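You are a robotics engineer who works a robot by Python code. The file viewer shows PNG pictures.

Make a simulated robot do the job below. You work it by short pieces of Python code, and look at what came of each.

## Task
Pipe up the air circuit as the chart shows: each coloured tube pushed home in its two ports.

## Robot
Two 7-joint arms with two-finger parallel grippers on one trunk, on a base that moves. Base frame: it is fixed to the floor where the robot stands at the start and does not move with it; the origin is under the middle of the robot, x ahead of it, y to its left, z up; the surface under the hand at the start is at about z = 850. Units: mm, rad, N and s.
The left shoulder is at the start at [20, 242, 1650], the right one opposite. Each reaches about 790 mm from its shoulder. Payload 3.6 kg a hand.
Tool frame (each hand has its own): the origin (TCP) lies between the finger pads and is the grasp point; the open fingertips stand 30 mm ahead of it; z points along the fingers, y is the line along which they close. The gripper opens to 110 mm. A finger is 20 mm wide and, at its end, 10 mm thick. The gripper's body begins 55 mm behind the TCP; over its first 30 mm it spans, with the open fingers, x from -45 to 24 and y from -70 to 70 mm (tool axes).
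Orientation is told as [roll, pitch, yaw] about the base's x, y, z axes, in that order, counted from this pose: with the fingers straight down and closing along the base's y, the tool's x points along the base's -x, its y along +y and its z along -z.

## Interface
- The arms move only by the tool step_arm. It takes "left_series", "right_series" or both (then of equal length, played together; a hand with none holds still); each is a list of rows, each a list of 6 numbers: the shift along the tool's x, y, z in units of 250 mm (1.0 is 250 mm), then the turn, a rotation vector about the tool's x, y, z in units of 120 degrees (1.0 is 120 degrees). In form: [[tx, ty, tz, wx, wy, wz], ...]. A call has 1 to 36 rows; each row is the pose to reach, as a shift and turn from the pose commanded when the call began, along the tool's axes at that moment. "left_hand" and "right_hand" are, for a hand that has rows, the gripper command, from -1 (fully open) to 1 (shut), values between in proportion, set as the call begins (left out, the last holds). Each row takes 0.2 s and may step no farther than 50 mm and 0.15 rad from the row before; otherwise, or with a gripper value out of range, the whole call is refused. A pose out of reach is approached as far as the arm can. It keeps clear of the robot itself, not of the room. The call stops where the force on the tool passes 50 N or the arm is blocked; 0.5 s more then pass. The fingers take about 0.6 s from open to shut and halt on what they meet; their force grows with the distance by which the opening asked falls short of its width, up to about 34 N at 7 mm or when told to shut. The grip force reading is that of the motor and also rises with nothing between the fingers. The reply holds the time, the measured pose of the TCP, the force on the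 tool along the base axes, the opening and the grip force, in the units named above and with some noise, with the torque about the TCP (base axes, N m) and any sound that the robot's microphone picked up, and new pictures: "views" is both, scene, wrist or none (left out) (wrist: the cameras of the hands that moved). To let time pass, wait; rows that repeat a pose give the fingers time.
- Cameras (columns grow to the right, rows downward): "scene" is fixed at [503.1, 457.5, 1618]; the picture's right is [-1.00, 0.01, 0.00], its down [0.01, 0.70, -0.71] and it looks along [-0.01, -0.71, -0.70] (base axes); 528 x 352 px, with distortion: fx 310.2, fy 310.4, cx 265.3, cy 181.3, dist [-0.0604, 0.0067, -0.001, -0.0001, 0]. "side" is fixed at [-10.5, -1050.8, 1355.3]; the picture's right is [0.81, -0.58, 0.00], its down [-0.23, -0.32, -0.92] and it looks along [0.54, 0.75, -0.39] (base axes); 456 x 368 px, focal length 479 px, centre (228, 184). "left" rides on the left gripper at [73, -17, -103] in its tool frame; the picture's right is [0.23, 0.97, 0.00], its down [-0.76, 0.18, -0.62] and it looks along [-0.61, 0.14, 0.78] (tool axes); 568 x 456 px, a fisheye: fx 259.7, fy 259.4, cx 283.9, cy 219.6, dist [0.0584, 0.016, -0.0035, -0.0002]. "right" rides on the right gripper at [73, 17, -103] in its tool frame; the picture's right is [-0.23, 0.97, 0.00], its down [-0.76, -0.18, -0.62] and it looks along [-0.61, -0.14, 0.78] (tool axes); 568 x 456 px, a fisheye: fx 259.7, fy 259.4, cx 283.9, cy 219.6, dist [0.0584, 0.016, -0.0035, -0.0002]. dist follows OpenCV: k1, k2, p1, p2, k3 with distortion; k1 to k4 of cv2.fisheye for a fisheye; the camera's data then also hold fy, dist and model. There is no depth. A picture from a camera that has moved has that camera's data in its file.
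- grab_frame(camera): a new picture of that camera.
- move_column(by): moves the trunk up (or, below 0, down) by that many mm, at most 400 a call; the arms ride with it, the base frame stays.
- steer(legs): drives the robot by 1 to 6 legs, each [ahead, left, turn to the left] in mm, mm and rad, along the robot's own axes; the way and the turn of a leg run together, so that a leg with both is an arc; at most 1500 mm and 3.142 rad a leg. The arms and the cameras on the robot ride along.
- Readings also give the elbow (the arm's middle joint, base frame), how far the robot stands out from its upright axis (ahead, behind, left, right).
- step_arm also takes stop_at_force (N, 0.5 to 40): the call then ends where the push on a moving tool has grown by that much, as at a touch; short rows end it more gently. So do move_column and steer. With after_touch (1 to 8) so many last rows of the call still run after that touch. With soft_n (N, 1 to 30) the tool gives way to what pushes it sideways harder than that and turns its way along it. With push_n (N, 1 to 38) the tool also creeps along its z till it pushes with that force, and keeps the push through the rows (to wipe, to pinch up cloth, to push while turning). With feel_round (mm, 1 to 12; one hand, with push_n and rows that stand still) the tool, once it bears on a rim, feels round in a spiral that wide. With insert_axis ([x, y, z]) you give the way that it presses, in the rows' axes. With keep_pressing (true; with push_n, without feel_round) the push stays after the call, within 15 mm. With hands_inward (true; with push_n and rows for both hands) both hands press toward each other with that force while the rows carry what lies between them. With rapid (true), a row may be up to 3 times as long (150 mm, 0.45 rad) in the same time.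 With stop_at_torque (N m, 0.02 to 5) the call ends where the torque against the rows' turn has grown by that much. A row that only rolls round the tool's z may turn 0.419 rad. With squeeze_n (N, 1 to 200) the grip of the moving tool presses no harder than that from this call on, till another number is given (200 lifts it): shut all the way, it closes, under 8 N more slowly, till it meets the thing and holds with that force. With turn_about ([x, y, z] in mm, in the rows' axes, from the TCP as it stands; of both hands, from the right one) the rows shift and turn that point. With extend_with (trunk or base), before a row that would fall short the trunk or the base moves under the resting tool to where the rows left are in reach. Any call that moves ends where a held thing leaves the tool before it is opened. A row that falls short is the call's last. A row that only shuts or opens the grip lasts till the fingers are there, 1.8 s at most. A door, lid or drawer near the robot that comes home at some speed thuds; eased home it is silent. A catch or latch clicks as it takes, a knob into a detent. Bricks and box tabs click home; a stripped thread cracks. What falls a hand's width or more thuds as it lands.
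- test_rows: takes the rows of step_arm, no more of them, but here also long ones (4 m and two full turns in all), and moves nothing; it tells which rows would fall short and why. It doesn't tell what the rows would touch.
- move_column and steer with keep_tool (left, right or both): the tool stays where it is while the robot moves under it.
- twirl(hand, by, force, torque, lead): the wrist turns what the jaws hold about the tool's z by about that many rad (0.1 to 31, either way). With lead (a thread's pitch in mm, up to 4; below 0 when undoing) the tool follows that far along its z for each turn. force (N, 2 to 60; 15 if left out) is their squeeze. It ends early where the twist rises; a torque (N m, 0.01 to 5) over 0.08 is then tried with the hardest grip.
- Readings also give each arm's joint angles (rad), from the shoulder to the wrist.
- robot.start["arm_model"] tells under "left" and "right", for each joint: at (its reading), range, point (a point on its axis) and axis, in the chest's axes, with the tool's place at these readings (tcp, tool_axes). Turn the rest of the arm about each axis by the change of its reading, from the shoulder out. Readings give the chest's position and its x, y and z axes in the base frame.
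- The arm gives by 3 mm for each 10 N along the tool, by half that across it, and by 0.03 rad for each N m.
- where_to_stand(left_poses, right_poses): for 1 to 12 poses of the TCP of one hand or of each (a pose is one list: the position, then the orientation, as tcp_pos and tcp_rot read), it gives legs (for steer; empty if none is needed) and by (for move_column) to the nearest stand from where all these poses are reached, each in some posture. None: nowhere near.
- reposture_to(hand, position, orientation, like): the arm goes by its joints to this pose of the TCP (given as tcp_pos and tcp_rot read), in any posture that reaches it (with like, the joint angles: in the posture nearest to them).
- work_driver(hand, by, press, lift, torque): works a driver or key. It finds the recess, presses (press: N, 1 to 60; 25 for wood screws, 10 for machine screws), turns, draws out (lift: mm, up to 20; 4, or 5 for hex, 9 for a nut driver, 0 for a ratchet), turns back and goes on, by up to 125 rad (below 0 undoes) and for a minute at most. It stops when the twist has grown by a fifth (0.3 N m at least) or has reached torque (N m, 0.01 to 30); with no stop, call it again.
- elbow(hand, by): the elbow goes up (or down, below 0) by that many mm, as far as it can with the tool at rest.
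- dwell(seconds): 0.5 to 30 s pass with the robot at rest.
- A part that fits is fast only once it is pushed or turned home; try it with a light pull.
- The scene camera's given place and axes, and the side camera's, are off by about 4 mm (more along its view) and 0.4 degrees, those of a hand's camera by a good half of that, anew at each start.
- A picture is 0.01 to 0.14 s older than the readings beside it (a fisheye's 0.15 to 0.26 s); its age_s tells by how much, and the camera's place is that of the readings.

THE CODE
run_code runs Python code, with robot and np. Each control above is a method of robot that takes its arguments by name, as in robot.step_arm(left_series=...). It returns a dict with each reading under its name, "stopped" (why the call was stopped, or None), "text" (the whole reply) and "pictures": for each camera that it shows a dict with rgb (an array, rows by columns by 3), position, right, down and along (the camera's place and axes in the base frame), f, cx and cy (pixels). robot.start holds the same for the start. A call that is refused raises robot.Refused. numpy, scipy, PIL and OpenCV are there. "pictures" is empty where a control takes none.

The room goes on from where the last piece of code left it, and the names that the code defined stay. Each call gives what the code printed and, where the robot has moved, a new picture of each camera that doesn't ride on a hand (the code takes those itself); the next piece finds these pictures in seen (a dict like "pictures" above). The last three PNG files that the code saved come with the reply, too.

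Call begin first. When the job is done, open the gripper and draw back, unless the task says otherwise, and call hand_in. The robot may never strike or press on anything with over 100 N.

Request:
begin()

```text
The code runs in /workdir/runs/start0.
time_s: 0.0
left_tcp_pos: [408.9, 50.2, 1224.8]
left_tcp_rot: [-0.001, -0.001, 0.001]
left_wrist_force: [0.5, 0.2, 0.4]
left_torque: [0.01, 0.0, -0.01]
left_width: 109.8
left_grasp_force: 0.0
left_joint angles: [0.375, -0.134, -0.476, 1.424, 0.895, -2.293, 1.342]
left_elbow: [156.4, 189.0, 1372.0]
right_tcp_pos: [307.0, -311.8, 1213.2]
right_tcp_rot: [-0.001, -0.001, -0.001]
right_wrist_force: [0.5, 0.1, -0.2]
right_torque: [0.0, 0.01, 0.02]
right_width: 109.8
right_grasp_force: 0.1
right_joint angles: [0.771, 1.105, -1.459, 1.955, 1.375, -1.374, 1.344]
right_elbow: [138.8, -506.6, 1535.5]
trunk travel left (down, up): [-763.0, 0.0]
robot x, y, heading: [1.1, -3.3, -0.002]
stands out: [461.0, 275.0, 302.0, 576.0]
chest position: [0.3, -0.1, 1649.4]
chest axes: [[1.0, 0.0, 0.0007], [0.0, 1.0, 0.0002], [-0.0007, -0.0002, 1.0]]
at 0 s; pictures: scene, side
```

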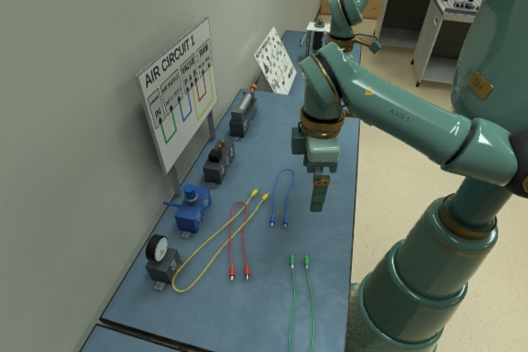

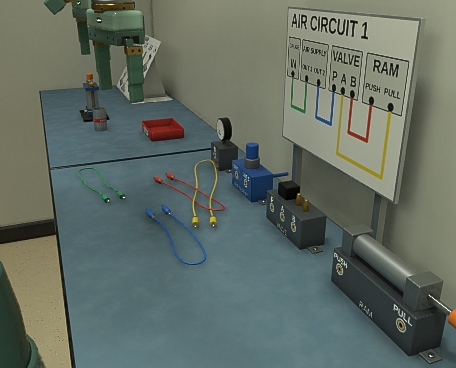

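```python
import cv2, numpy as np, json
from PIL import Image
def save(p,name,scale=2,crop=None):
    im=p['rgb'] if isinstance(p,dict) else p
    if crop: im=im[crop[1]:crop[3],crop[0]:crop[2]]
    im=cv2.resize(im,None,fx=scale,fy=scale,interpolation=cv2.INTER_CUBIC)
    Image.fromarray(im).save(name)
print(robot.start.keys())
print({k:v for k,v in robot.start.items() if k not in('pictures',)})
L=robot.grab_frame(camera='left'); print(L.keys()); 
print({k:v for k,v in L['pictures']['left'].items() if k!='rgb'})
R=robot.grab_frame(camera='right')
save(L['pictures']['left'],'l.png');save(R['pictures']['right'],'r.png')
save(robot.start['pictures']['side'],'side.png',3)
```

```text
dict_keys(['stopped', 'text', 'time_s', 'left_tcp_pos', 'left_tcp_rot', 'left_wrist_force', 'left_torque', 'left_width', 'left_grasp_force', 'left_joint angles', 'left_elbow', 'right_tcp_pos', 'right_tcp_rot', 'right_wrist_force', 'right_torque', 'right_width', 'right_grasp_force', 'right_joint angles', 'right_elbow', 'trunk travel left (down, up)', 'robot x, y, heading', 'stands out', 'chest position', 'chest axes', 'pictures', 'arm_model'])
{'stopped': None, 'text': 'time_s: 0.0\nleft_tcp_pos: [408.9, 50.2, 1224.8]\nleft_tcp_rot: [-0.001, -0.001, 0.001]\nleft_wrist_force: [0.5, 0.2, 0.4]\nleft_torque: [0.01, 0.0, -0.01]\nleft_width: 109.8\nleft_grasp_force: 0.0\nleft_joint angles: [0.375, -0.134, -0.476, 1.424, 0.895, -2.293, 1.342]\nleft_elbow: [156.4, 189.0, 1372.0]\nright_tcp_pos: [307.0, -311.8, 1213.2]\nright_tcp_rot: [-0.001, -0.001, -0.001]\nright_wrist_force: [0.5, 0.1, -0.2]\nright_torque: [0.0, 0.01, 0.02]\nright_width: 109.8\nright_grasp_force: 0.1\nright_joint angles: [0.771, 1.105, -1.459, 1.955, 1.375, -1.374, 1.344]\nright_elbow: [138.8, -506.6, 1535.5]\ntrunk travel left (down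, up): [-763.0, 0.0]\nrobot x, y, heading: [1.1, -3.3, -0.002]\nstands out: [461.0, 275.0, 302.0, 576.0]\nchest position: [0.3, -0.1, 1649.4]\nchest axes: [[1.0, 0.0, 0.0007], [0.0, 1.0, 0.0002], [-0.0007, -0.0002, 1.0]]', 'time_s': 0.0, 'left_tcp_pos': [408.9, 50.2, 1224.8], 'left_tcp_rot': [-0.001, -0.001, 0.001], 'left_wrist_force': [0.5, 0.2, 0.4], 'left_torque': [0.01, 0.0, -0.01], 'left_width': 109.8, 'left_grasp_force': 0.0, 'left_joint angles': [0.375, -0.134, -0.476, 1.424, 0.895, -2.293, 1.342], 'left_elbow': [156.4, 189.0, 1372.0], 'right_tcp_pos': [307.0, -311.8, 1213.2], 'right_tcp_rot': [-0.001, -0.001, -0.001], 'right_wrist_force': [0.5, 0.1, -0.2], 'right_torque': [0.0, 0.01, 0.02], 'right_width': 109.8, 'right_grasp_force': 0.1, 'right_joint angles': [0.771, 1.105, -1.459, 1.955, 1.375, -1.374, 1.344], 'right_elbow': [138.8, -506.6, 1535.5], 'trunk travel left (down, up)': [-763.0, 0.0], 'robot x, y, heading': [1.1, -3.3, -0.002], 'stands out': [461.0, 275.0, 302.0, 576.0], 'chest position': [0.3, -0.1, 1649.4], 'chest axes': [[1.0, 0.0, 0.0007], [0.0, 1.0, 0.0002], [-0.0007, -0.0002, 1.0]], 'arm_model': {'left': {'at': [0.37594, -0.13439, -0.47665, 1.42349, 0.89605, -2.29266, 1.34163], 'range': [[-1.15192, 2.96706], [-0.40143, 2.56563], [-2.56563, 2.56563], [0.03491, 2.51327], [-2.86234, 2.86234], [-2.86234, 2.86234], [-3.00197, 3.00197]], 'point': [[19.5, 174.0, 0.2], [19.5, 242.0, 0.2], [53.6, 229.4, -86.0], [156.6, 186.9, -276.1], [241.8, 141.7, -281.8], [408.0, 49.8, -234.0], [407.9, 49.8, -289.0]], 'axis': [[0.0, -1.0, 0.0002], [0.93, 0.0001, 0.3675], [-0.3642, 0.1342, 0.9216], [-0.4705, -0.8805, -0.0577], [-0.8485, 0.4694, -0.2444], [-0.8427, -0.197, 0.5011], [0.0011, -0.0001, 1.0]], 'slides': [False, False, False, False, False, False, False], 'tcp':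 [407.8, 49.8, -424.0], 'tool_axes': [[-1.0, -0.0003, 0.0011], [-0.0003, 1.0, 0.0001], [-0.0011, 0.0001, -1.0]]}, 'right': {'at': [0.77196, 1.10479, -1.45962, 1.95442, 1.37462, -1.37357, 1.34321], 'range': [[-1.15192, 2.96706], [-0.40143, 2.56563], [-2.56563, 2.56563], [0.03491, 2.51327], [-2.86234, 2.86234], [-2.86234, 2.86234], [-3.00197, 3.00197]], 'point': [[19.5, -173.4, 0.3], [19.5, -241.4, 0.3], [48.8, -325.0, -29.8], [137.7, -507.2, -116.4], [202.7, -457.5, -167.8], [306.7, -310.9, -245.7], [306.6, -310.9, -300.7]], 'axis': [[0.0, -1.0, 0.0002], [-0.7164, -0.0001, -0.6977], [0.3135, -0.8934, -0.3217], [0.6428, -0.0497, 0.7644], [0.5308, 0.7484, -0.3977], [0.8431, -0.1957, -0.5008], [-0.0008, -0.0002, -1.0]], 'slides': [False, False, False, False, False, False, False], 'tcp': [306.5, -310.9, -435.7], 'tool_axes': [[-1.0, 0.0002, 0.0008], [0.0002, 1.0, -0.0002], [-0.0008, -0.0002, -1.0]]}}}
dict_keys(['stopped', 'text', 'taken', 'pictures'])
{'position': array([ 335.9,   32.2, 1327.3]), 'right': array([-2.276e-01,  9.738e-01,  5.000e-04]), 'down': array([0.7609, 0.1775, 0.6242]), 'along': array([ 0.6078,  0.1424, -0.7813]), 'f': 259.7, 'cx': 283.9, 'cy': 219.6, 'fy': 259.4, 'dist': array([ 0.0584,  0.016 , -0.0035, -0.0002]), 'model': 'fisheye', 'age_s': 0.158}
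at 0 s; pictures: l.png, r.png, side.png
```

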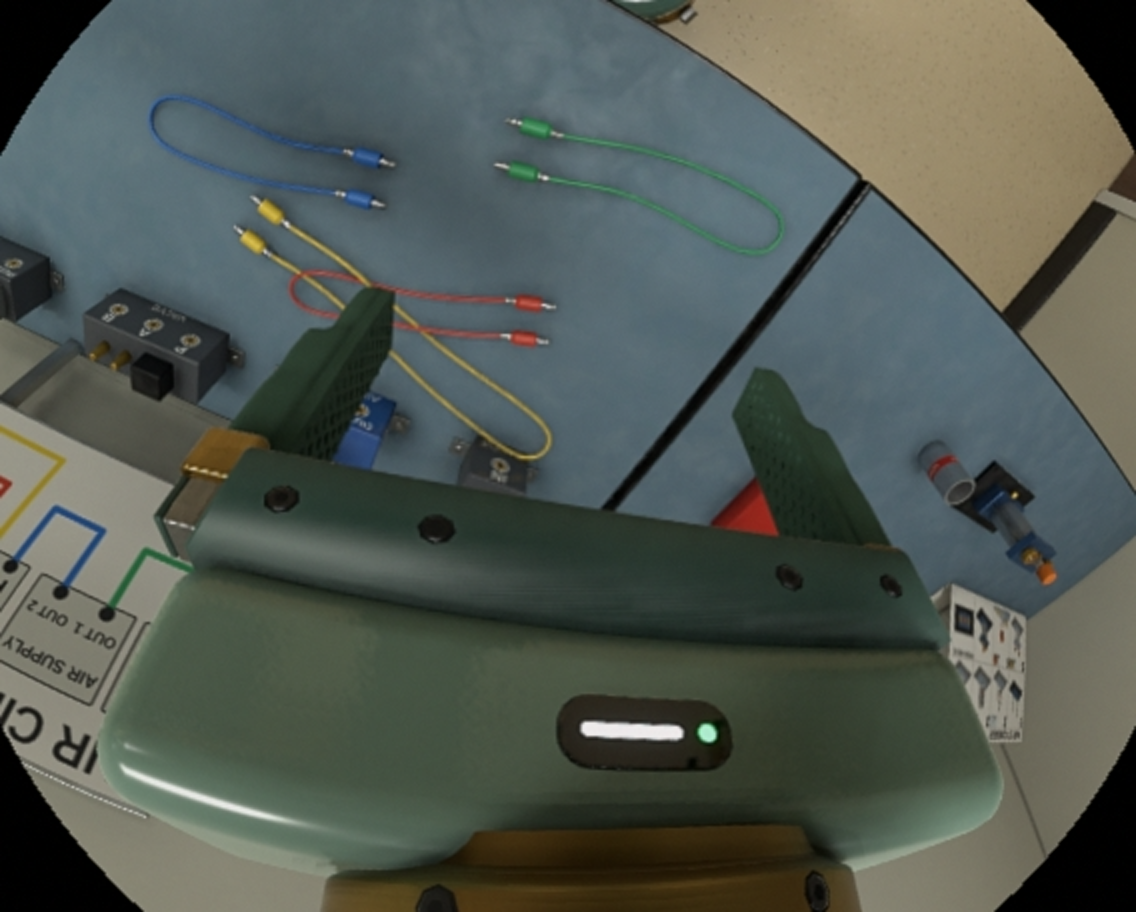

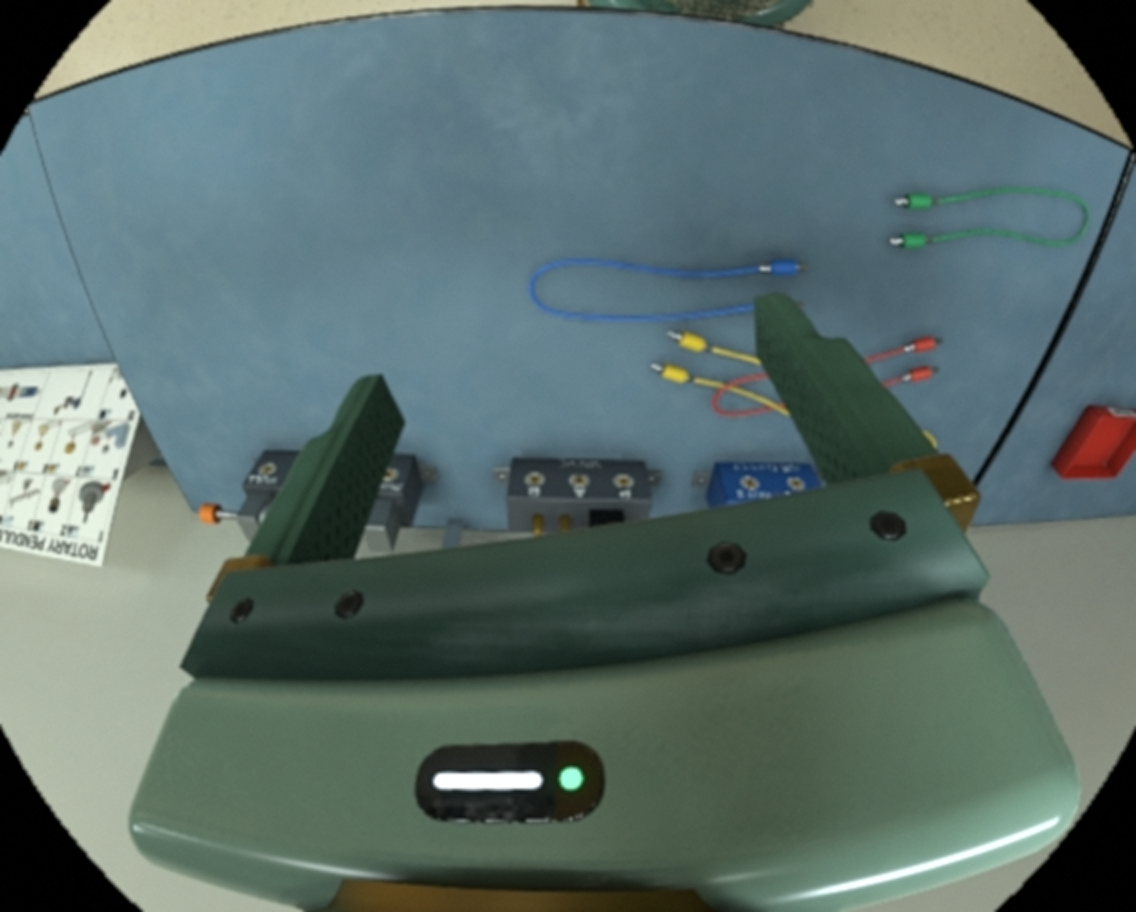

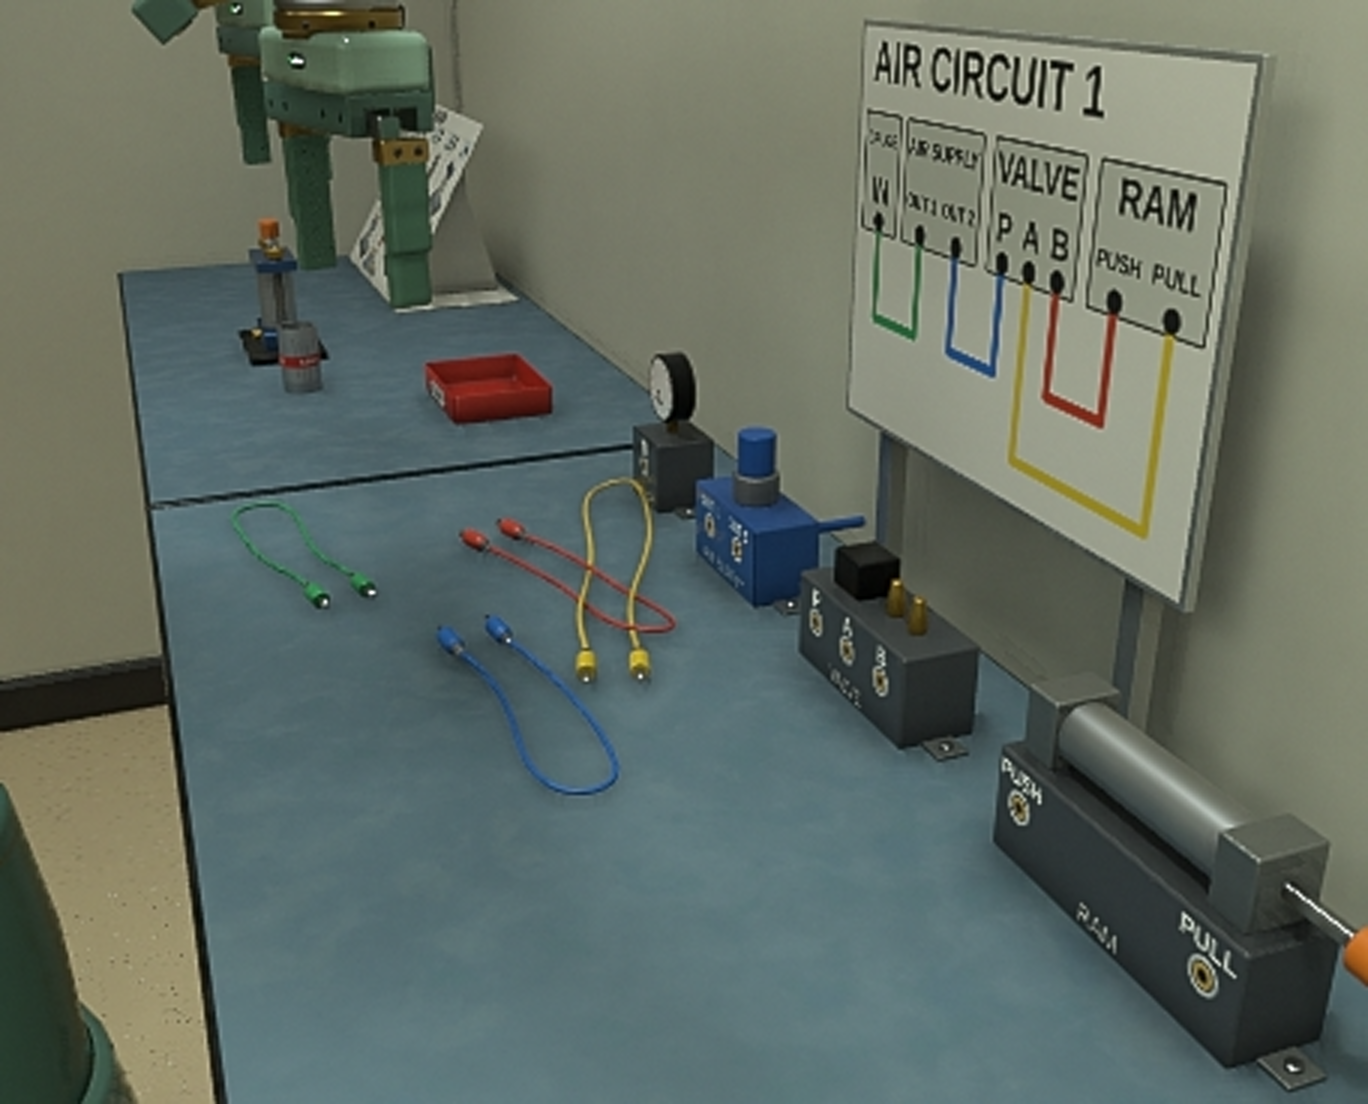

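```python
from scipy.spatial.transform import Rotation as Rot
np.set_printoptions(precision=2,suppress=True,linewidth=160)
def camK(p): return np.array([[p['f'],0,p['cx']],[0,p.get('fy',p['f']),p['cy']],[0,0,1.]])
def camR(p):
    M=np.stack([p['right'],p['down'],p['along']],1).astype(float)
    U,S,Vt=np.linalg.svd(M); return U@Vt
def ray(p,uv):
    uv=np.array(uv,float).reshape(-1,1,2); K=camK(p)
    if p.get('model')=='fisheye': n=cv2.fisheye.undistortPoints(uv,K,np.array(p['dist'],float)).reshape(-1,2)
    elif 'dist' in p and p['dist'] is not None: n=cv2.undistortPoints(uv,K,np.array(p['dist'],float)).reshape(-1,2)
    else: n=(uv.reshape(-1,2)-K[:2,2])/[K[0,0],K[1,1]]
    d=np.c_[n,np.ones(len(n))]@camR(p).T
    d/=np.linalg.norm(d,axis=1)[:,None]
    return d[0] if len(d)==1 else d
def proj(p,X):
    X=np.array(X,float).reshape(-1,3); c=(X-p['position'])@camR(p); K=camK(p)
    if p.get('model')=='fisheye':
        r=np.hypot(c[:,0],c[:,1])+1e-12; th=np.arctan2(r,c[:,2]); k=p['dist']
        td=th*(1+k[0]*th**2+k[1]*th**4+k[2]*th**6+k[3]*th**8)
        uv=np.c_[K[0,0]*td*c[:,0]/r+K[0,2],K[1,1]*td*c[:,1]/r+K[1,2]]
    else:
        uv=cv2.projectPoints(c,np.zeros(3),np.zeros(3),K,np.array(p.get('dist',np.zeros(5)),float))[0].reshape(-1,2)
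    return uv[0] if len(uv)==1 else uv
def onplane(p,uv,z=850,ax=2):
    d=ray(p,uv); return p['position']+d*(z-p['position'][ax])/d[ax]
def tri(obs):
    A=np.zeros((3,3));b=np.zeros(3)
    for p,uv in obs:
        d=ray(p,uv);M=np.eye(3)-np.outer(d,d);A+=M;b+=M@p['position']
    X=np.linalg.solve(A,b)
    return X,[np.round(proj(p,X)-uv,1) for p,uv in obs]
S0=robot.start['pictures']['side'];C0=robot.start['pictures']['scene'];L0=L['pictures']['left'];R0=R['pictures']['right']
print({k:v for k,v in C0.items() if k!='rgb'});print({k:v for k,v in S0.items() if k!='rgb'})
def u(x,y,s): return ((x+.5)/s-.5,(y+.5)/s-.5)
print('P',tri([(S0,u(817,622,3)),(L0,u(190,342,2)),(R0,u(623,482,2))]))
print('A',tri([(S0,u(847,651,3)),(L0,u(153,325,2)),(R0,u(579,481,2))]))
print('B',tri([(S0,u(881,681,3)),(L0,u(118,309,2)),(R0,u(535,480,2))]))
print('PUSH',tri([(S0,u(1019,807,3)),(L0,u(13,264,2)),(R0,u(393,474,2))]))
print('PULL',tri([(S0,u(1203,975,3)),(R0,u(267,469,2))]))
print('O2',tri([(S0,u(737,549,3)),(L0,u(360,411,2)),(R0,u(750,482,2))]))
print('O1',tri([(S0,u(710,525,3)),(R0,u(795,483,2))]))
print('IN',tri([(S0,u(645,470,3)),(L0,u(501,466,2))]))
for n,a,b in [('g1',(318,594),(533,128)),('g2',(363,584),(520,171)),('b1',(449,638),(368,158)),('b2',(498,628),(358,200)),('r1',(473,539),(529,303)),('r2',(510,529),(523,338)),('y1',(586,664),(270,211)),('y2',(639,663),(252,241))]:
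    print(n,tri([(S0,u(*a,3)),(L0,u(*b,2))]))
save(C0,'scene.png',3)
```

```text
{'position': array([ 503.1,  457.5, 1618. ]), 'right': array([-1.  ,  0.01,  0.  ]), 'down': array([ 0.01,  0.7 , -0.71]), 'along': array([-0.01, -0.71, -0.7 ]), 'f': 310.2, 'cx': 265.3, 'cy': 181.3, 'fy': 310.4, 'dist': array([-0.06,  0.01, -0.  , -0.  ,  0.  ]), 'model': 'radial', 'age_s': 0.027}
{'position': array([  -10.5, -1050.8,  1355.3]), 'right': array([ 0.81, -0.58,  0.  ]), 'down': array([-0.23, -0.32, -0.92]), 'along': array([ 0.54,  0.75, -0.39]), 'f': 478.8, 'cx': 228.0, 'cy': 184.0, 'age_s': 0.017}
P (array([ 636.49, -321.18,  890.56]), [array([1.3, 0.3]), array([-1.7, -0.4]), array([ 2.2, -0.9])])
A (array([ 623.14, -369.52,  890.21]), [array([1.2, 0.3]), array([-1.7, -0.1]), array([ 2. , -1.1])])
B (array([ 610.43, -417.7 ,  890.15]), [array([0.8, 0.5]), array([-1.7,  0.3]), array([ 1.8, -1.1])])
PUSH (array([ 568.62, -579.41,  889.39]), [array([0.2, 0.5]), array([-0.8,  0. ]), array([ 0.8, -0.2])])
PULL (array([ 523.23, -737.94,  894.42]), [array([-0.2,  0.2]), array([-0. ,  0.2])])
O2 (array([ 707.03, -143.94,  863.37]), [array([4. , 3.5]), array([-7.9, -2.5]), array([11.1, -0.8])])
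O1 (array([ 678.67, -127.27,  898.65]), [array([ 0.6, -0.6]), array([ 0. , -0.9])])
IN (array([729.03,  47.04, 888.27]), [array([ 0.5, -0.5]), array([ 0.4, -0.9])])
g1 (array([378.54,  13.8 , 859.58]), [array([ 1.3, -0.3]), array([ 0.9, -1.7])])
g2 (array([417.2 ,  10.42, 860.14]), [array([ 1.2, -0.4]), array([ 0.9, -1.6])])
b1 (array([ 428.49, -124.72,  860.16]), [array([ 1. , -0.4]), array([ 0.6, -1.3])])
b2 (array([ 468.16, -131.26,  860.41]), [array([ 1. , -0.5]), array([ 0.6, -1.3])])
r1 (array([538.5 ,  42.55, 862.39]), [array([ 1.1, -0.6]), array([ 0.8, -1.5])])
r2 (array([577.2 ,  43.81, 862.82]), [array([ 0.9, -0.6]), array([ 0.7, -1.4])])
y1 (array([ 491.47, -222.66,  859.03]), [array([ 0.4, -0.2]), array([ 0.2, -0.5])])
y2 (array([ 524.81, -244.39,  858.97]), [array([ 0.4, -0.2]), array([ 0.2, -0.4])])
at 0 s; pictures: scene.png
```

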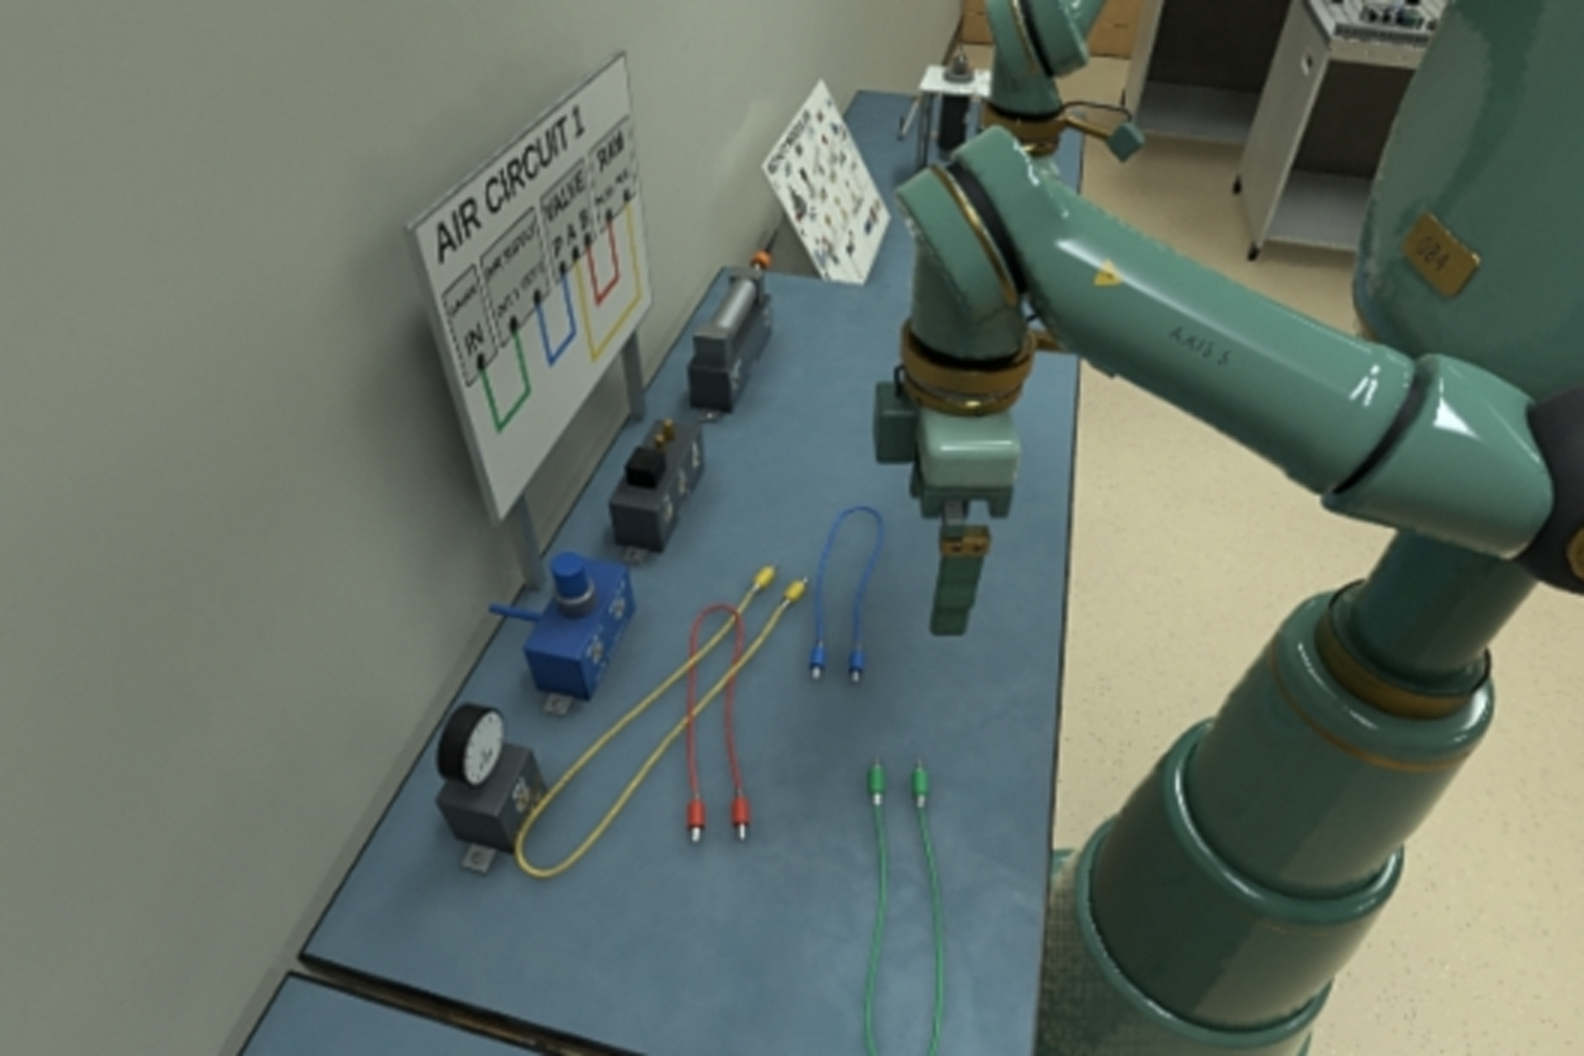

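```python
R00=np.diag([-1.,1,-1])
def rpy2R(r): return Rot.from_euler('xyz',r).as_matrix()@R00
def R2rpy(Rm): return Rot.from_matrix(Rm@R00.T).as_euler('xyz')
def ori(yaw,tilt=0,roll=0): return rpy2R([np.radians(roll),-np.radians(tilt),np.radians(yaw)])
def pose6(p,Rm): return [float(v) for v in list(p)+list(R2rpy(Rm))]
for uv in [(1075,400),(1058,750),(1040,1000),(305,960),(725,270)]:
    print(uv,onplane(C0,u(*uv,3)))
print('green loop',onplane(L0,u(782,225,2),853),'blue loop',onplane(L0,u(152,110,2),853),'red loop',onplane(L0,u(292,285,2),853),'yellow loop',onplane(L0,u(545,452,2),853))
def g(p,yaw,tilt=20):
    Rm=ori(yaw,tilt); return pose6(np.array(p)-22*Rm[:,2],Rm)
print('green L',robot.where_to_stand(left_poses=[g([378,14,858],-90),g([417,10,858],-90),g([715,50,890],-15),g([665,-124,890],-15)])['text'])
print('blue L',robot.where_to_stand(left_poses=[g([428,-125,858],81),g([468,-131,858],81),g([650,-172,890],-15),g([622,-317,890],-15)])['text'])
print('blue R',robot.where_to_stand(right_poses=[g([428,-125,858],81),g([468,-131,858],81),g([650,-172,890],-15),g([622,-317,890],-15)])['text'])
print('red R',robot.where_to_stand(right_poses=[g([538,42,858],90),g([577,44,858],90),g([596,-414,890],-15),g([555,-575,890],-15)])['text'])
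print('yellow R',robot.where_to_stand(right_poses=[g([491,-222,858],-124),g([525,-244,858],-124),g([609,-366,890],-15),g([510,-734,890],-15)])['text'])
```

```text
(1075, 400) [  98.44 -604.47  850.  ]
(1058, 750) [244.24 -34.77 850.  ]
(1040, 1000) [306.17 197.86 850.  ]
(305, 960) [905.51 162.62 850.  ]
(725, 270) [ 605.65 -981.28  850.  ]
green loop [405.91 256.1  853.  ] blue loop [ 402.1  -360.61  853.  ] red loop [ 570.93 -204.33  853.  ] yellow loop [729.46  95.88 853.  ]
green L legs: [[150.0, -75.0, 0.0]]
by: -400.0
blue L legs: [[75.0, -75.0, 0.0], [0.0, 0.0, -0.524]]
by: -500.0
blue R legs: [[75.0, 0.0, 0.0]]
by: -400.0
red R legs: []
by: -700.0
yellow R legs: [[75.0, -75.0, 0.0]]
by: -500.0
at 0 s; pictures: scene, side
```

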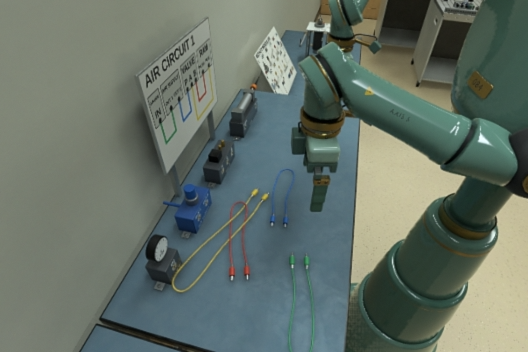

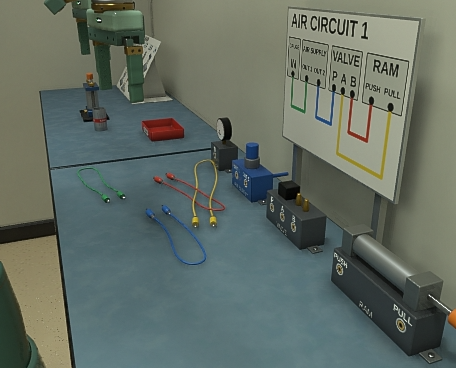

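```python
r=robot.move_column(by=-200); print(r['text'])
def gf(c): return robot.grab_frame(camera=c)['pictures'][c]
L1=gf('left');R1=gf('right');save(L1,'l.png');save(R1,'r.png')
```

```text
time_s: 3.0
left_tcp_pos: [406.4, 50.4, 1026.3]
left_tcp_rot: [-0.001, -0.001, 0.001]
left_wrist_force: [-0.5, -0.1, 0.5]
left_torque: [0.01, 0.01, -0.06]
left_width: 109.8
left_grasp_force: 0.1
left_joint angles: [0.374, -0.131, -0.482, 1.442, 0.895, -2.297, 1.347]
left_elbow: [158.0, 189.4, 1173.8]
right_tcp_pos: [307.9, -310.3, 1013.4]
right_tcp_rot: [-0.001, -0.001, -0.001]
right_wrist_force: [0.2, 0.2, 0.6]
right_torque: [0.02, 0.03, 0.0]
right_width: 109.8
right_grasp_force: 0.0
right_joint angles: [0.607, 1.094, -1.253, 1.963, 1.363, -1.454, 1.328]
right_elbow: [126.7, -506.2, 1321.3]
trunk travel left (down, up): [-563.0, 200.0]
robot x, y, heading: [1.1, -3.3, -0.002]
stands out: [460.0, 275.0, 302.0, 578.0]
chest position: [4.9, -0.1, 1451.2]
chest axes: [[0.9999, 0.0, -0.0121], [0.0, 1.0, 0.0], [0.0121, 0.0, 0.9999]]
at 3 s; pictures: scene, side, l.png, r.png
```

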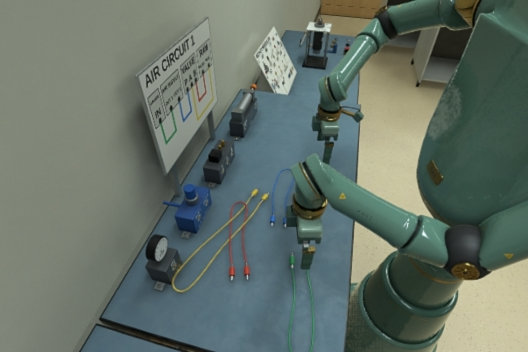

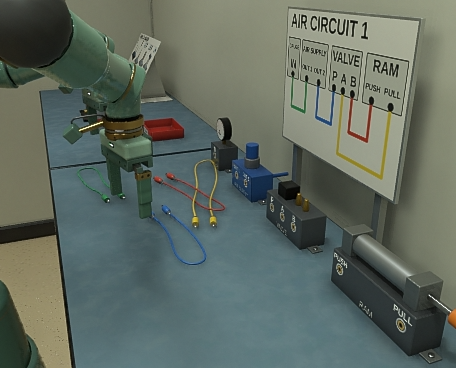

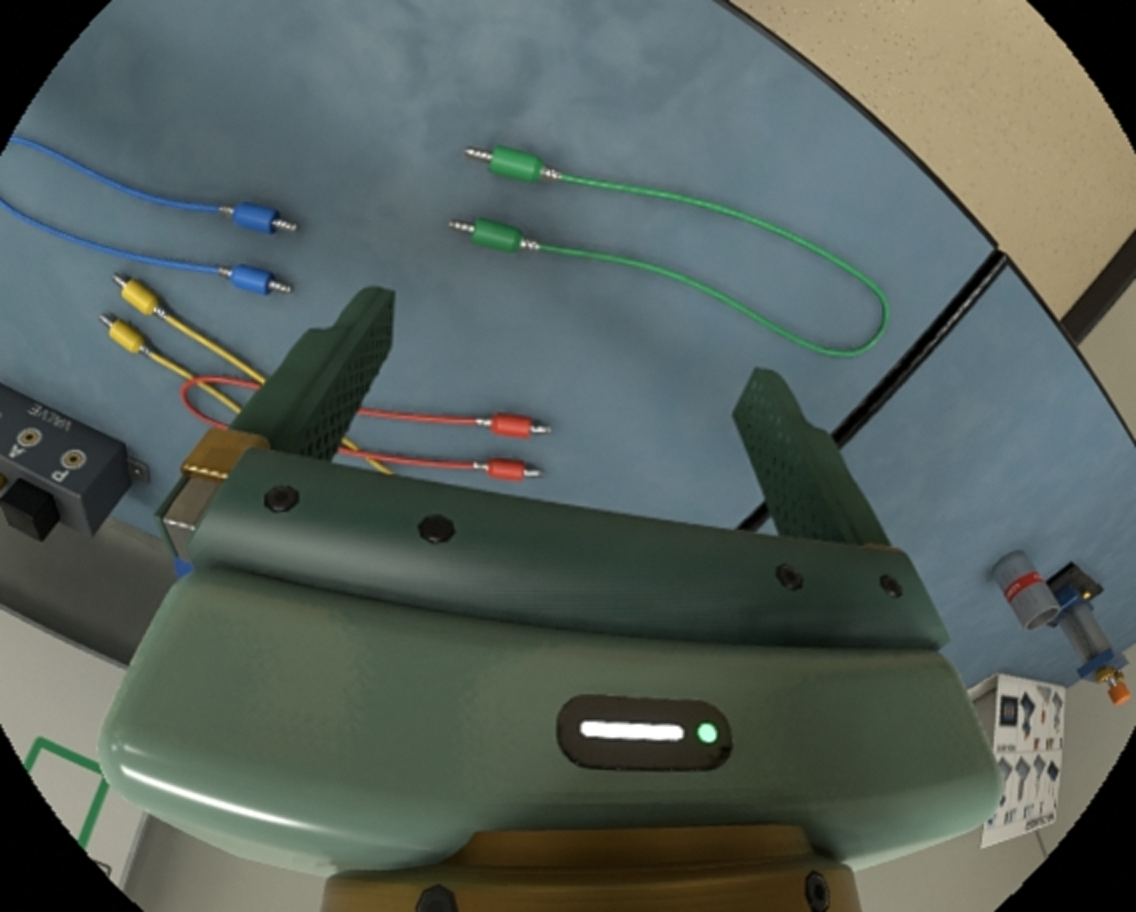

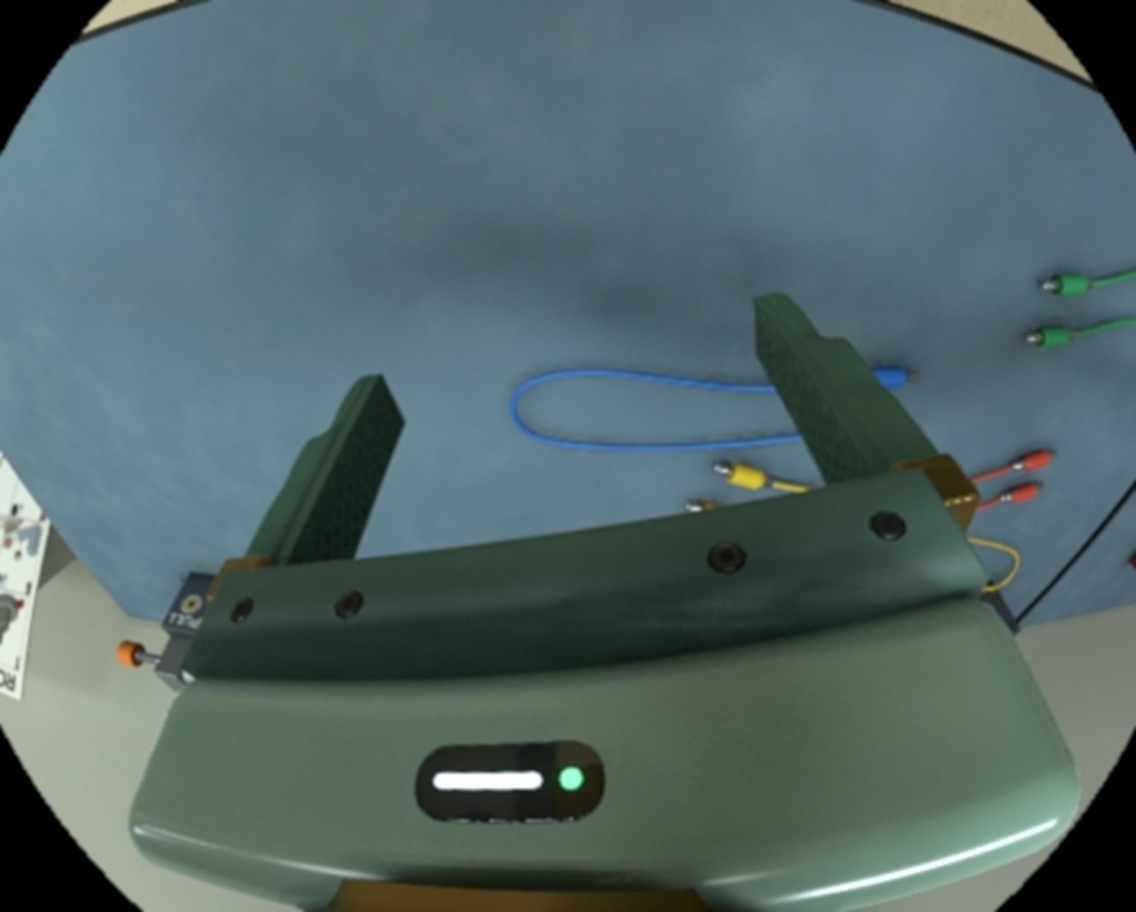

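```python
from scipy.spatial.transform import Slerp
ST={}
def upd(r):
    for k,v in r.items():
        if k not in('pictures',): ST[k]=v
    return r
def cur(h): return np.array(ST[h+'_tcp_pos'],float),rpy2R(ST[h+'_tcp_rot'])
def rel(p0,Ra,p,Rb):
    return list(Ra.T@(np.array(p,float)-p0)/250)+list(Rot.from_matrix(Ra.T@Rb).as_rotvec()/np.radians(120))
def mkrows(h,wps,step=30,astep=0.11):
    p0,Ra=cur(h); rows=[];pp,Rp=p0,Ra
    for p,Rm in wps:
        p=np.array(p,float); rv=Rot.from_matrix(Rp.T@Rm).as_rotvec()
        n=int(max(1,np.ceil(np.linalg.norm(p-pp)/step),np.ceil(np.linalg.norm(rv)/astep)))
        for i in range(1,n+1):
            rows.append([float(v) for v in rel(p0,Ra,pp+(p-pp)*i/n,Rp@Rot.from_rotvec(rv*i/n).as_matrix())])
        pp,Rp=p,Rm
    return rows
def brief(h,r=None):
    r=r or ST
    print(h,'t',r['time_s'],'pos',np.array(r[h+'_tcp_pos']),'rpy',np.degrees(r[h+'_tcp_rot']).round(1),'F',r[h+'_wrist_force'],'T',r[h+'_torque'],'w',r[h+'_width'],'g',r[h+'_grasp_force'],'elb',r[h+'_elbow'],'stopped',r['stopped'])
    known=('time_s','left_','right_','trunk travel','robot x','stands out','chest ')
    for l in r['text'].split('\n'):
        if not l.startswith(known): print('   >>',l)
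def test(h,wps):
    rows=mkrows(h,wps,45,0.14)
    if len(rows)>36: rows=mkrows(h,wps,200,0.6)
    return robot.test_rows(**{h+'_series':rows})['text']
def goto(h,wps,grip=None,step=30,astep=0.11,hold=0,quiet=False,**kw):
    rows=mkrows(h,wps,step,astep); rows+= [rows[-1]]*hold
    assert len(rows)<=36,len(rows)
    a={h+'_series':rows}
    if grip is not None: a[h+'_hand']=grip
    r=upd(robot.step_arm(**a,**kw))
    if not quiet or r['stopped']: brief(h,r)
    return r
def opening(w): return float(1-2*w/110)
r=upd(robot.move_column(by=-150,keep_tool='both'));print(r['text'])
for i in range(4):
    r=upd(robot.dwell(seconds=0.5)); print(r['right_tcp_pos'],r['right_tcp_rot'],r['right_wrist_force'])
print(test('right',[([520,-340,960],ori(-15,35))]))
```

```text
time_s: 3.8
left_tcp_pos: [408.1, 49.1, 1026.4]
left_tcp_rot: [-0.001, -0.001, 0.001]
left_wrist_force: [-1.3, 0.0, -0.3]
left_torque: [0.03, -0.03, -0.02]
left_width: 109.8
left_grasp_force: 0.0
left_joint angles: [0.37, -0.148, -0.461, 1.466, 0.908, -2.347, 1.365]
left_elbow: [156.8, 182.0, 1164.0]
left hand out of reach, approached as far as the arm can: row 1
right_tcp_pos: [308.1, -310.7, 1013.0]
right_tcp_rot: [-0.001, -0.001, -0.001]
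right_wrist_force: [0.0, 0.1, 0.5]
right_torque: [-0.02, 0.0, 0.0]
right_width: 109.8
right_grasp_force: 0.1
right_joint angles: [0.613, 1.107, -1.241, 1.99, 1.381, -1.475, 1.34]
right_elbow: [128.1, -508.6, 1313.9]
trunk travel left (down, up): [-557.0, 206.0]
robot x, y, heading: [1.1, -3.3, -0.002]
stands out: [461.0, 275.0, 302.0, 580.0]
chest position: [6.4, -0.0, 1443.7]
chest axes: [[0.9999, 0.0, -0.0139], [0.0, 1.0, 0.0003], [0.0139, -0.0003, 0.9999]]
[307.1, -311.1, 1013.4] [-0.001, -0.001, -0.001] [-0.2, -0.6, 0.0]
[307.1, -311.0, 1013.4] [-0.001, -0.001, -0.001] [-0.4, 0.3, 0.0]
[307.1, -311.0, 1013.4] [-0.001, -0.001, -0.001] [0.2, 1.2, -0.5]
[307.1, -311.0, 1013.4] [-0.001, -0.001, -0.001] [-0.5, -0.3, 0.6]
every row is in reach
at 6 s; pictures: scene, side
```

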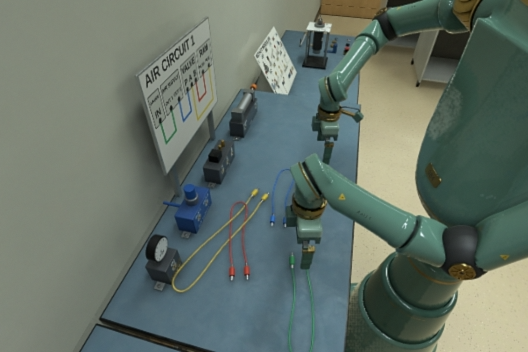

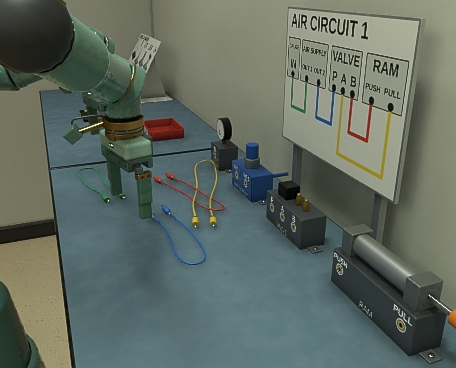

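```python
print('tray',onplane(S0,u(490,405,3),850),'can',onplane(S0,u(302,388,3),850),'press',onplane(S0,u(285,352,3),850),'presstop',tri([(S0,u(268,232,3)),(L0,u(1046,572,2))]))
for nm,a,b in [('chartBL',(850,408),(498,520)),('chartBR',(1185,608),(650,305)),('chartTL',(866,24),(408,228)),('chartTR',(1265,57),(625,55)),('gauge top',(672,353),(472,705)),('knob',(757,430),(570,562))]:
    print(nm,tri([(S0,u(*a,3)),(C0,u(*b,3))]))
w=[([400,330,1080],ori(0,0))]
print(test('left',w))
r=goto('left',w); print(r['left_joint angles'])
```

```text
tray [764.96 435.67 850.  ] can [608.91 636.45 850.  ] press [656.47 816.   850.  ] presstop (array([ 646.04,  783.08, 1019.75]), [array([ 1.5, -0.5]), array([ 1.4, -1.8])])
chartBL (array([ 777.98, -194.11, 1005.43]), [array([ 1.9, -1.7]), array([1.6, 1.6])])
chartBR (array([ 674.88, -601.22, 1001.6 ]), [array([ 1.6, -1.5]), array([0.6, 0.8])])
chartTL (array([ 779.03, -187.21, 1306.74]), [array([ 1. , -1.9]), array([1.1, 2. ])])
chartTR (array([ 671.61, -599.76, 1305.47]), [array([ 0.1, -0.3]), array([0. , 0.1])])
gauge top (array([ 750.62,   24.66, 1009.1 ]), [array([ 1.9, -1.4]), array([2.2, 1.7])])
knob (array([ 706.89, -156.79,  987.72]), [array([ 1.3, -0.9]), array([1.1, 0.9])])
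every row is in reach
left t 8.3 pos [ 400.4  331.1 1080.8] rpy [-0.1 -0.1  0.1] F [-0.5, -0.7, -0.2] T [-0.02, 0.01, 0.01] w 109.8 g 0.0 elb [129.8, 341.6, 1168.2] stopped None
   >> left joints allow a turn about the tool's z of: [4.189, -1.745]
[0.278, 0.326, 0.002, 1.782, 1.562, -2.768, 1.283]
at 8 s; pictures: scene, side
```

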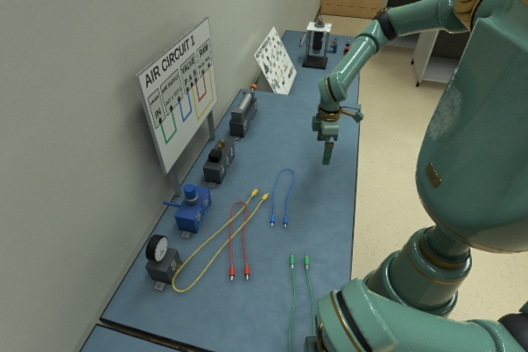

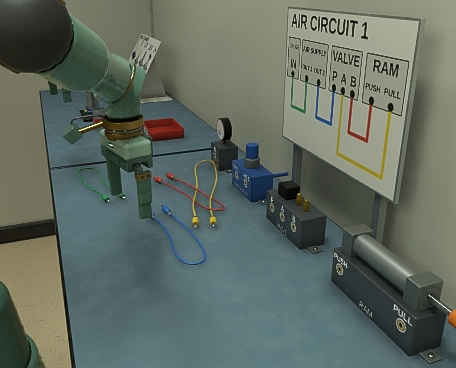

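```python
PICS={}
def snap(h,name,wait=True):
    if wait: upd(robot.dwell(seconds=0.5))
    p=gf(h); p['tcp'],p['Rt']=cur(h); p['hand']=h; p['w']=ST[h+'_width']; PICS[name]=p; return p
def show(p,name,scale=2,crop=None,flip=False):
    save(p,name,scale,crop)
w=[([540,-350,935],ori(-15,35))]
print(test('right',w))
r=goto('right',w); print(r['right_joint angles'])
p=snap('right','v1'); save(p,'r.png')
print(p['position'],p['Rt'].T@(p['position']-p['tcp']),p['Rt'].T@camR(p))
```

```text
every row is in reach
right t 10.6 pos [ 541.  -348.1  932.7] rpy [ -0.3 -34.7 -14.8] F [0.4, 0.5, 0.3] T [-0.01, -0.01, -0.03] w 109.8 g 0.0 elb [196.1, -396.2, 1234.9] stopped None
   >> right joints allow a turn about the tool's z of: [4.887, -5.236]
[0.651, 0.606, -1.1, 1.052, 0.599, -0.815, 1.257]
[ 429.3 -302.3  977.2] [  72.92   15.05 -105.02] [[-0.23 -0.76 -0.61]
 [ 0.97 -0.18 -0.14]
 [-0.   -0.62  0.78]]
at 11 s; pictures: scene, side, r.png
```

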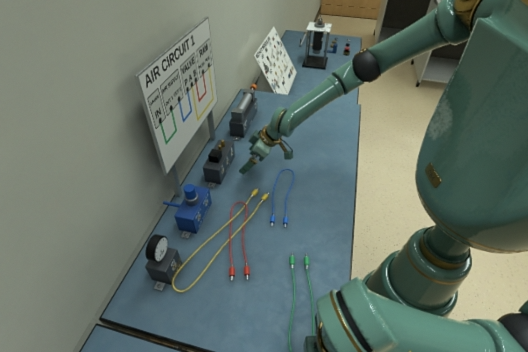

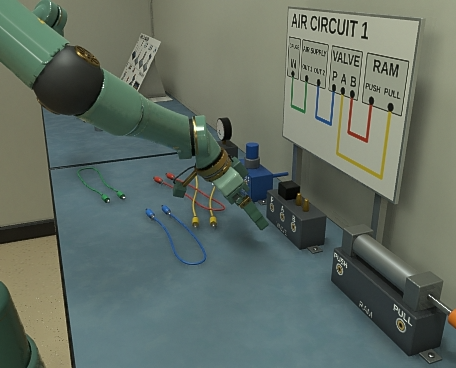

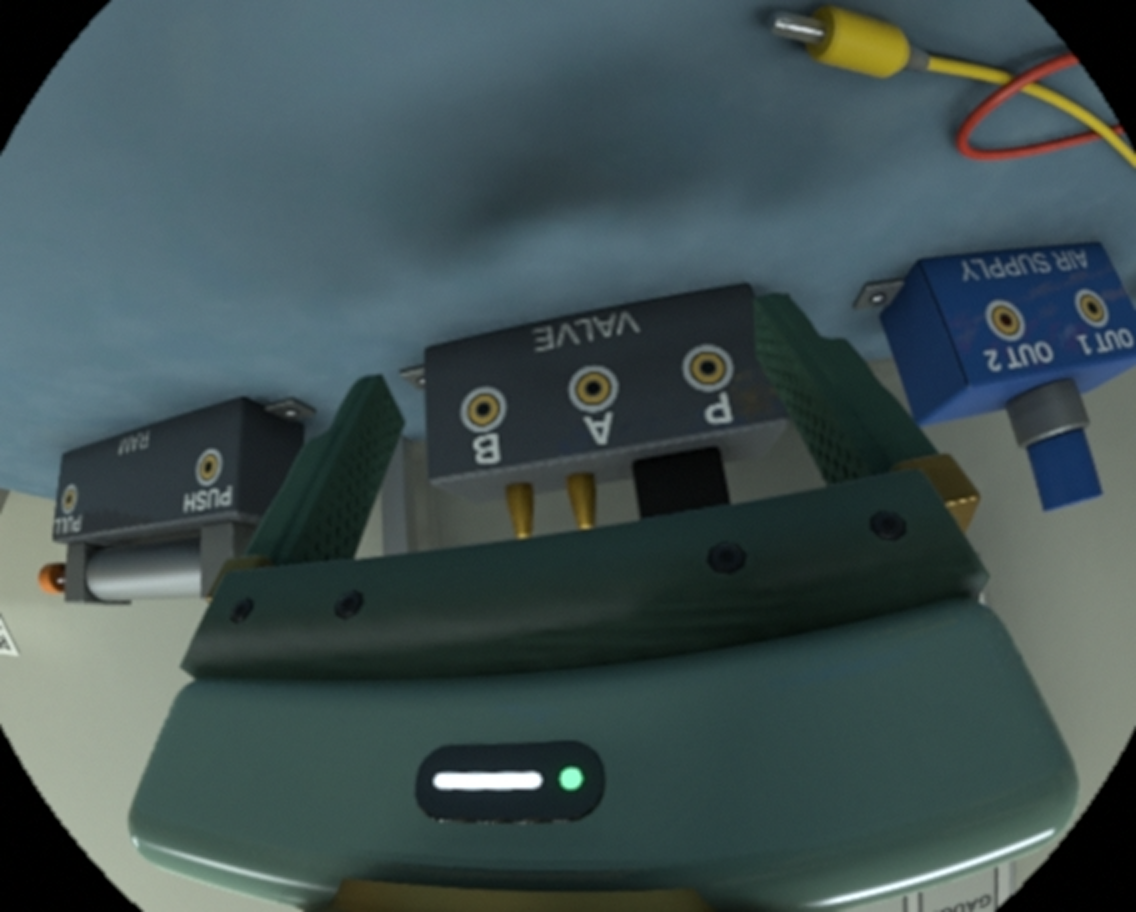

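```python
print(p['tcp'],R2rpy(p['Rt']))
for i in range(3):
    q=snap('right','tmp'); print(q['tcp'],q['position'],q['Rt'].T@(q['position']-q['tcp']))
views={'v2':([560,-400,925],ori(10,40)),'v3':([575,-300,950],ori(-45,35)),'v4':([600,-362,975],ori(-15,15))}
for k,v in views.items():
    t=test('right',[v]); print(k,t)
    if 'every row' in t:
        goto('right',[v]); q=snap('right',k); print(q['tcp'],q['Rt'].T@(q['position']-q['tcp'])); save(q,k+'.png')
```

```text
[ 541.  -348.1  932.5] [-0.01 -0.61 -0.26]
[ 541.  -348.1  932.5] [ 429.3 -302.3  977.2] [  72.92   15.05 -105.02]
[ 541.1 -348.1  932.5] [ 429.4 -302.2  977.2] [  72.94   15.15 -105.04]
[ 541.1 -348.1  932.5] [ 429.4 -302.3  977.2] [  72.92   15.05 -105.02]
v2 every row is in reach
right t 14.3 pos [ 559.3 -404.   929.5] rpy [  0.3 -40.6   9.7] F [-0.9, -1.2, 1.6] T [-0.01, 0.02, -0.01] w 109.8 g 0.1 elb [213.5, -407.4, 1252.7] stopped None
   >> right joints allow a turn about the tool's z of: [4.014, -2.618]
[ 559.5 -404.   929.7] [  75.01   18.1  -100.75]
v3 every row is in reach
right t 17.2 pos [ 573.4 -296.7  946.8] rpy [ -0.3 -34.8 -44.7] F [-0.1, -0.1, 0.2] T [-0.03, 0.02, -0.02] w 109.8 g 0.1 elb [246.0, -296.1, 1227.7] stopped None
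   >> right joints allow a turn about the tool's z of: [1.92, -5.061]
[ 573.3 -296.8  946.9] [  72.96   16.24 -102.86]
v4 right hand would fall short: row 5 (row 5: the arm is stretched; short by 9.0 mm and 0.07 rad; the last pose is in reach with the trunk moved by -100.0 mm; with extend_with the robot looks for a place from which the rows are in reach)
at 18 s; pictures: scene, side, v2.png, v3.png
```

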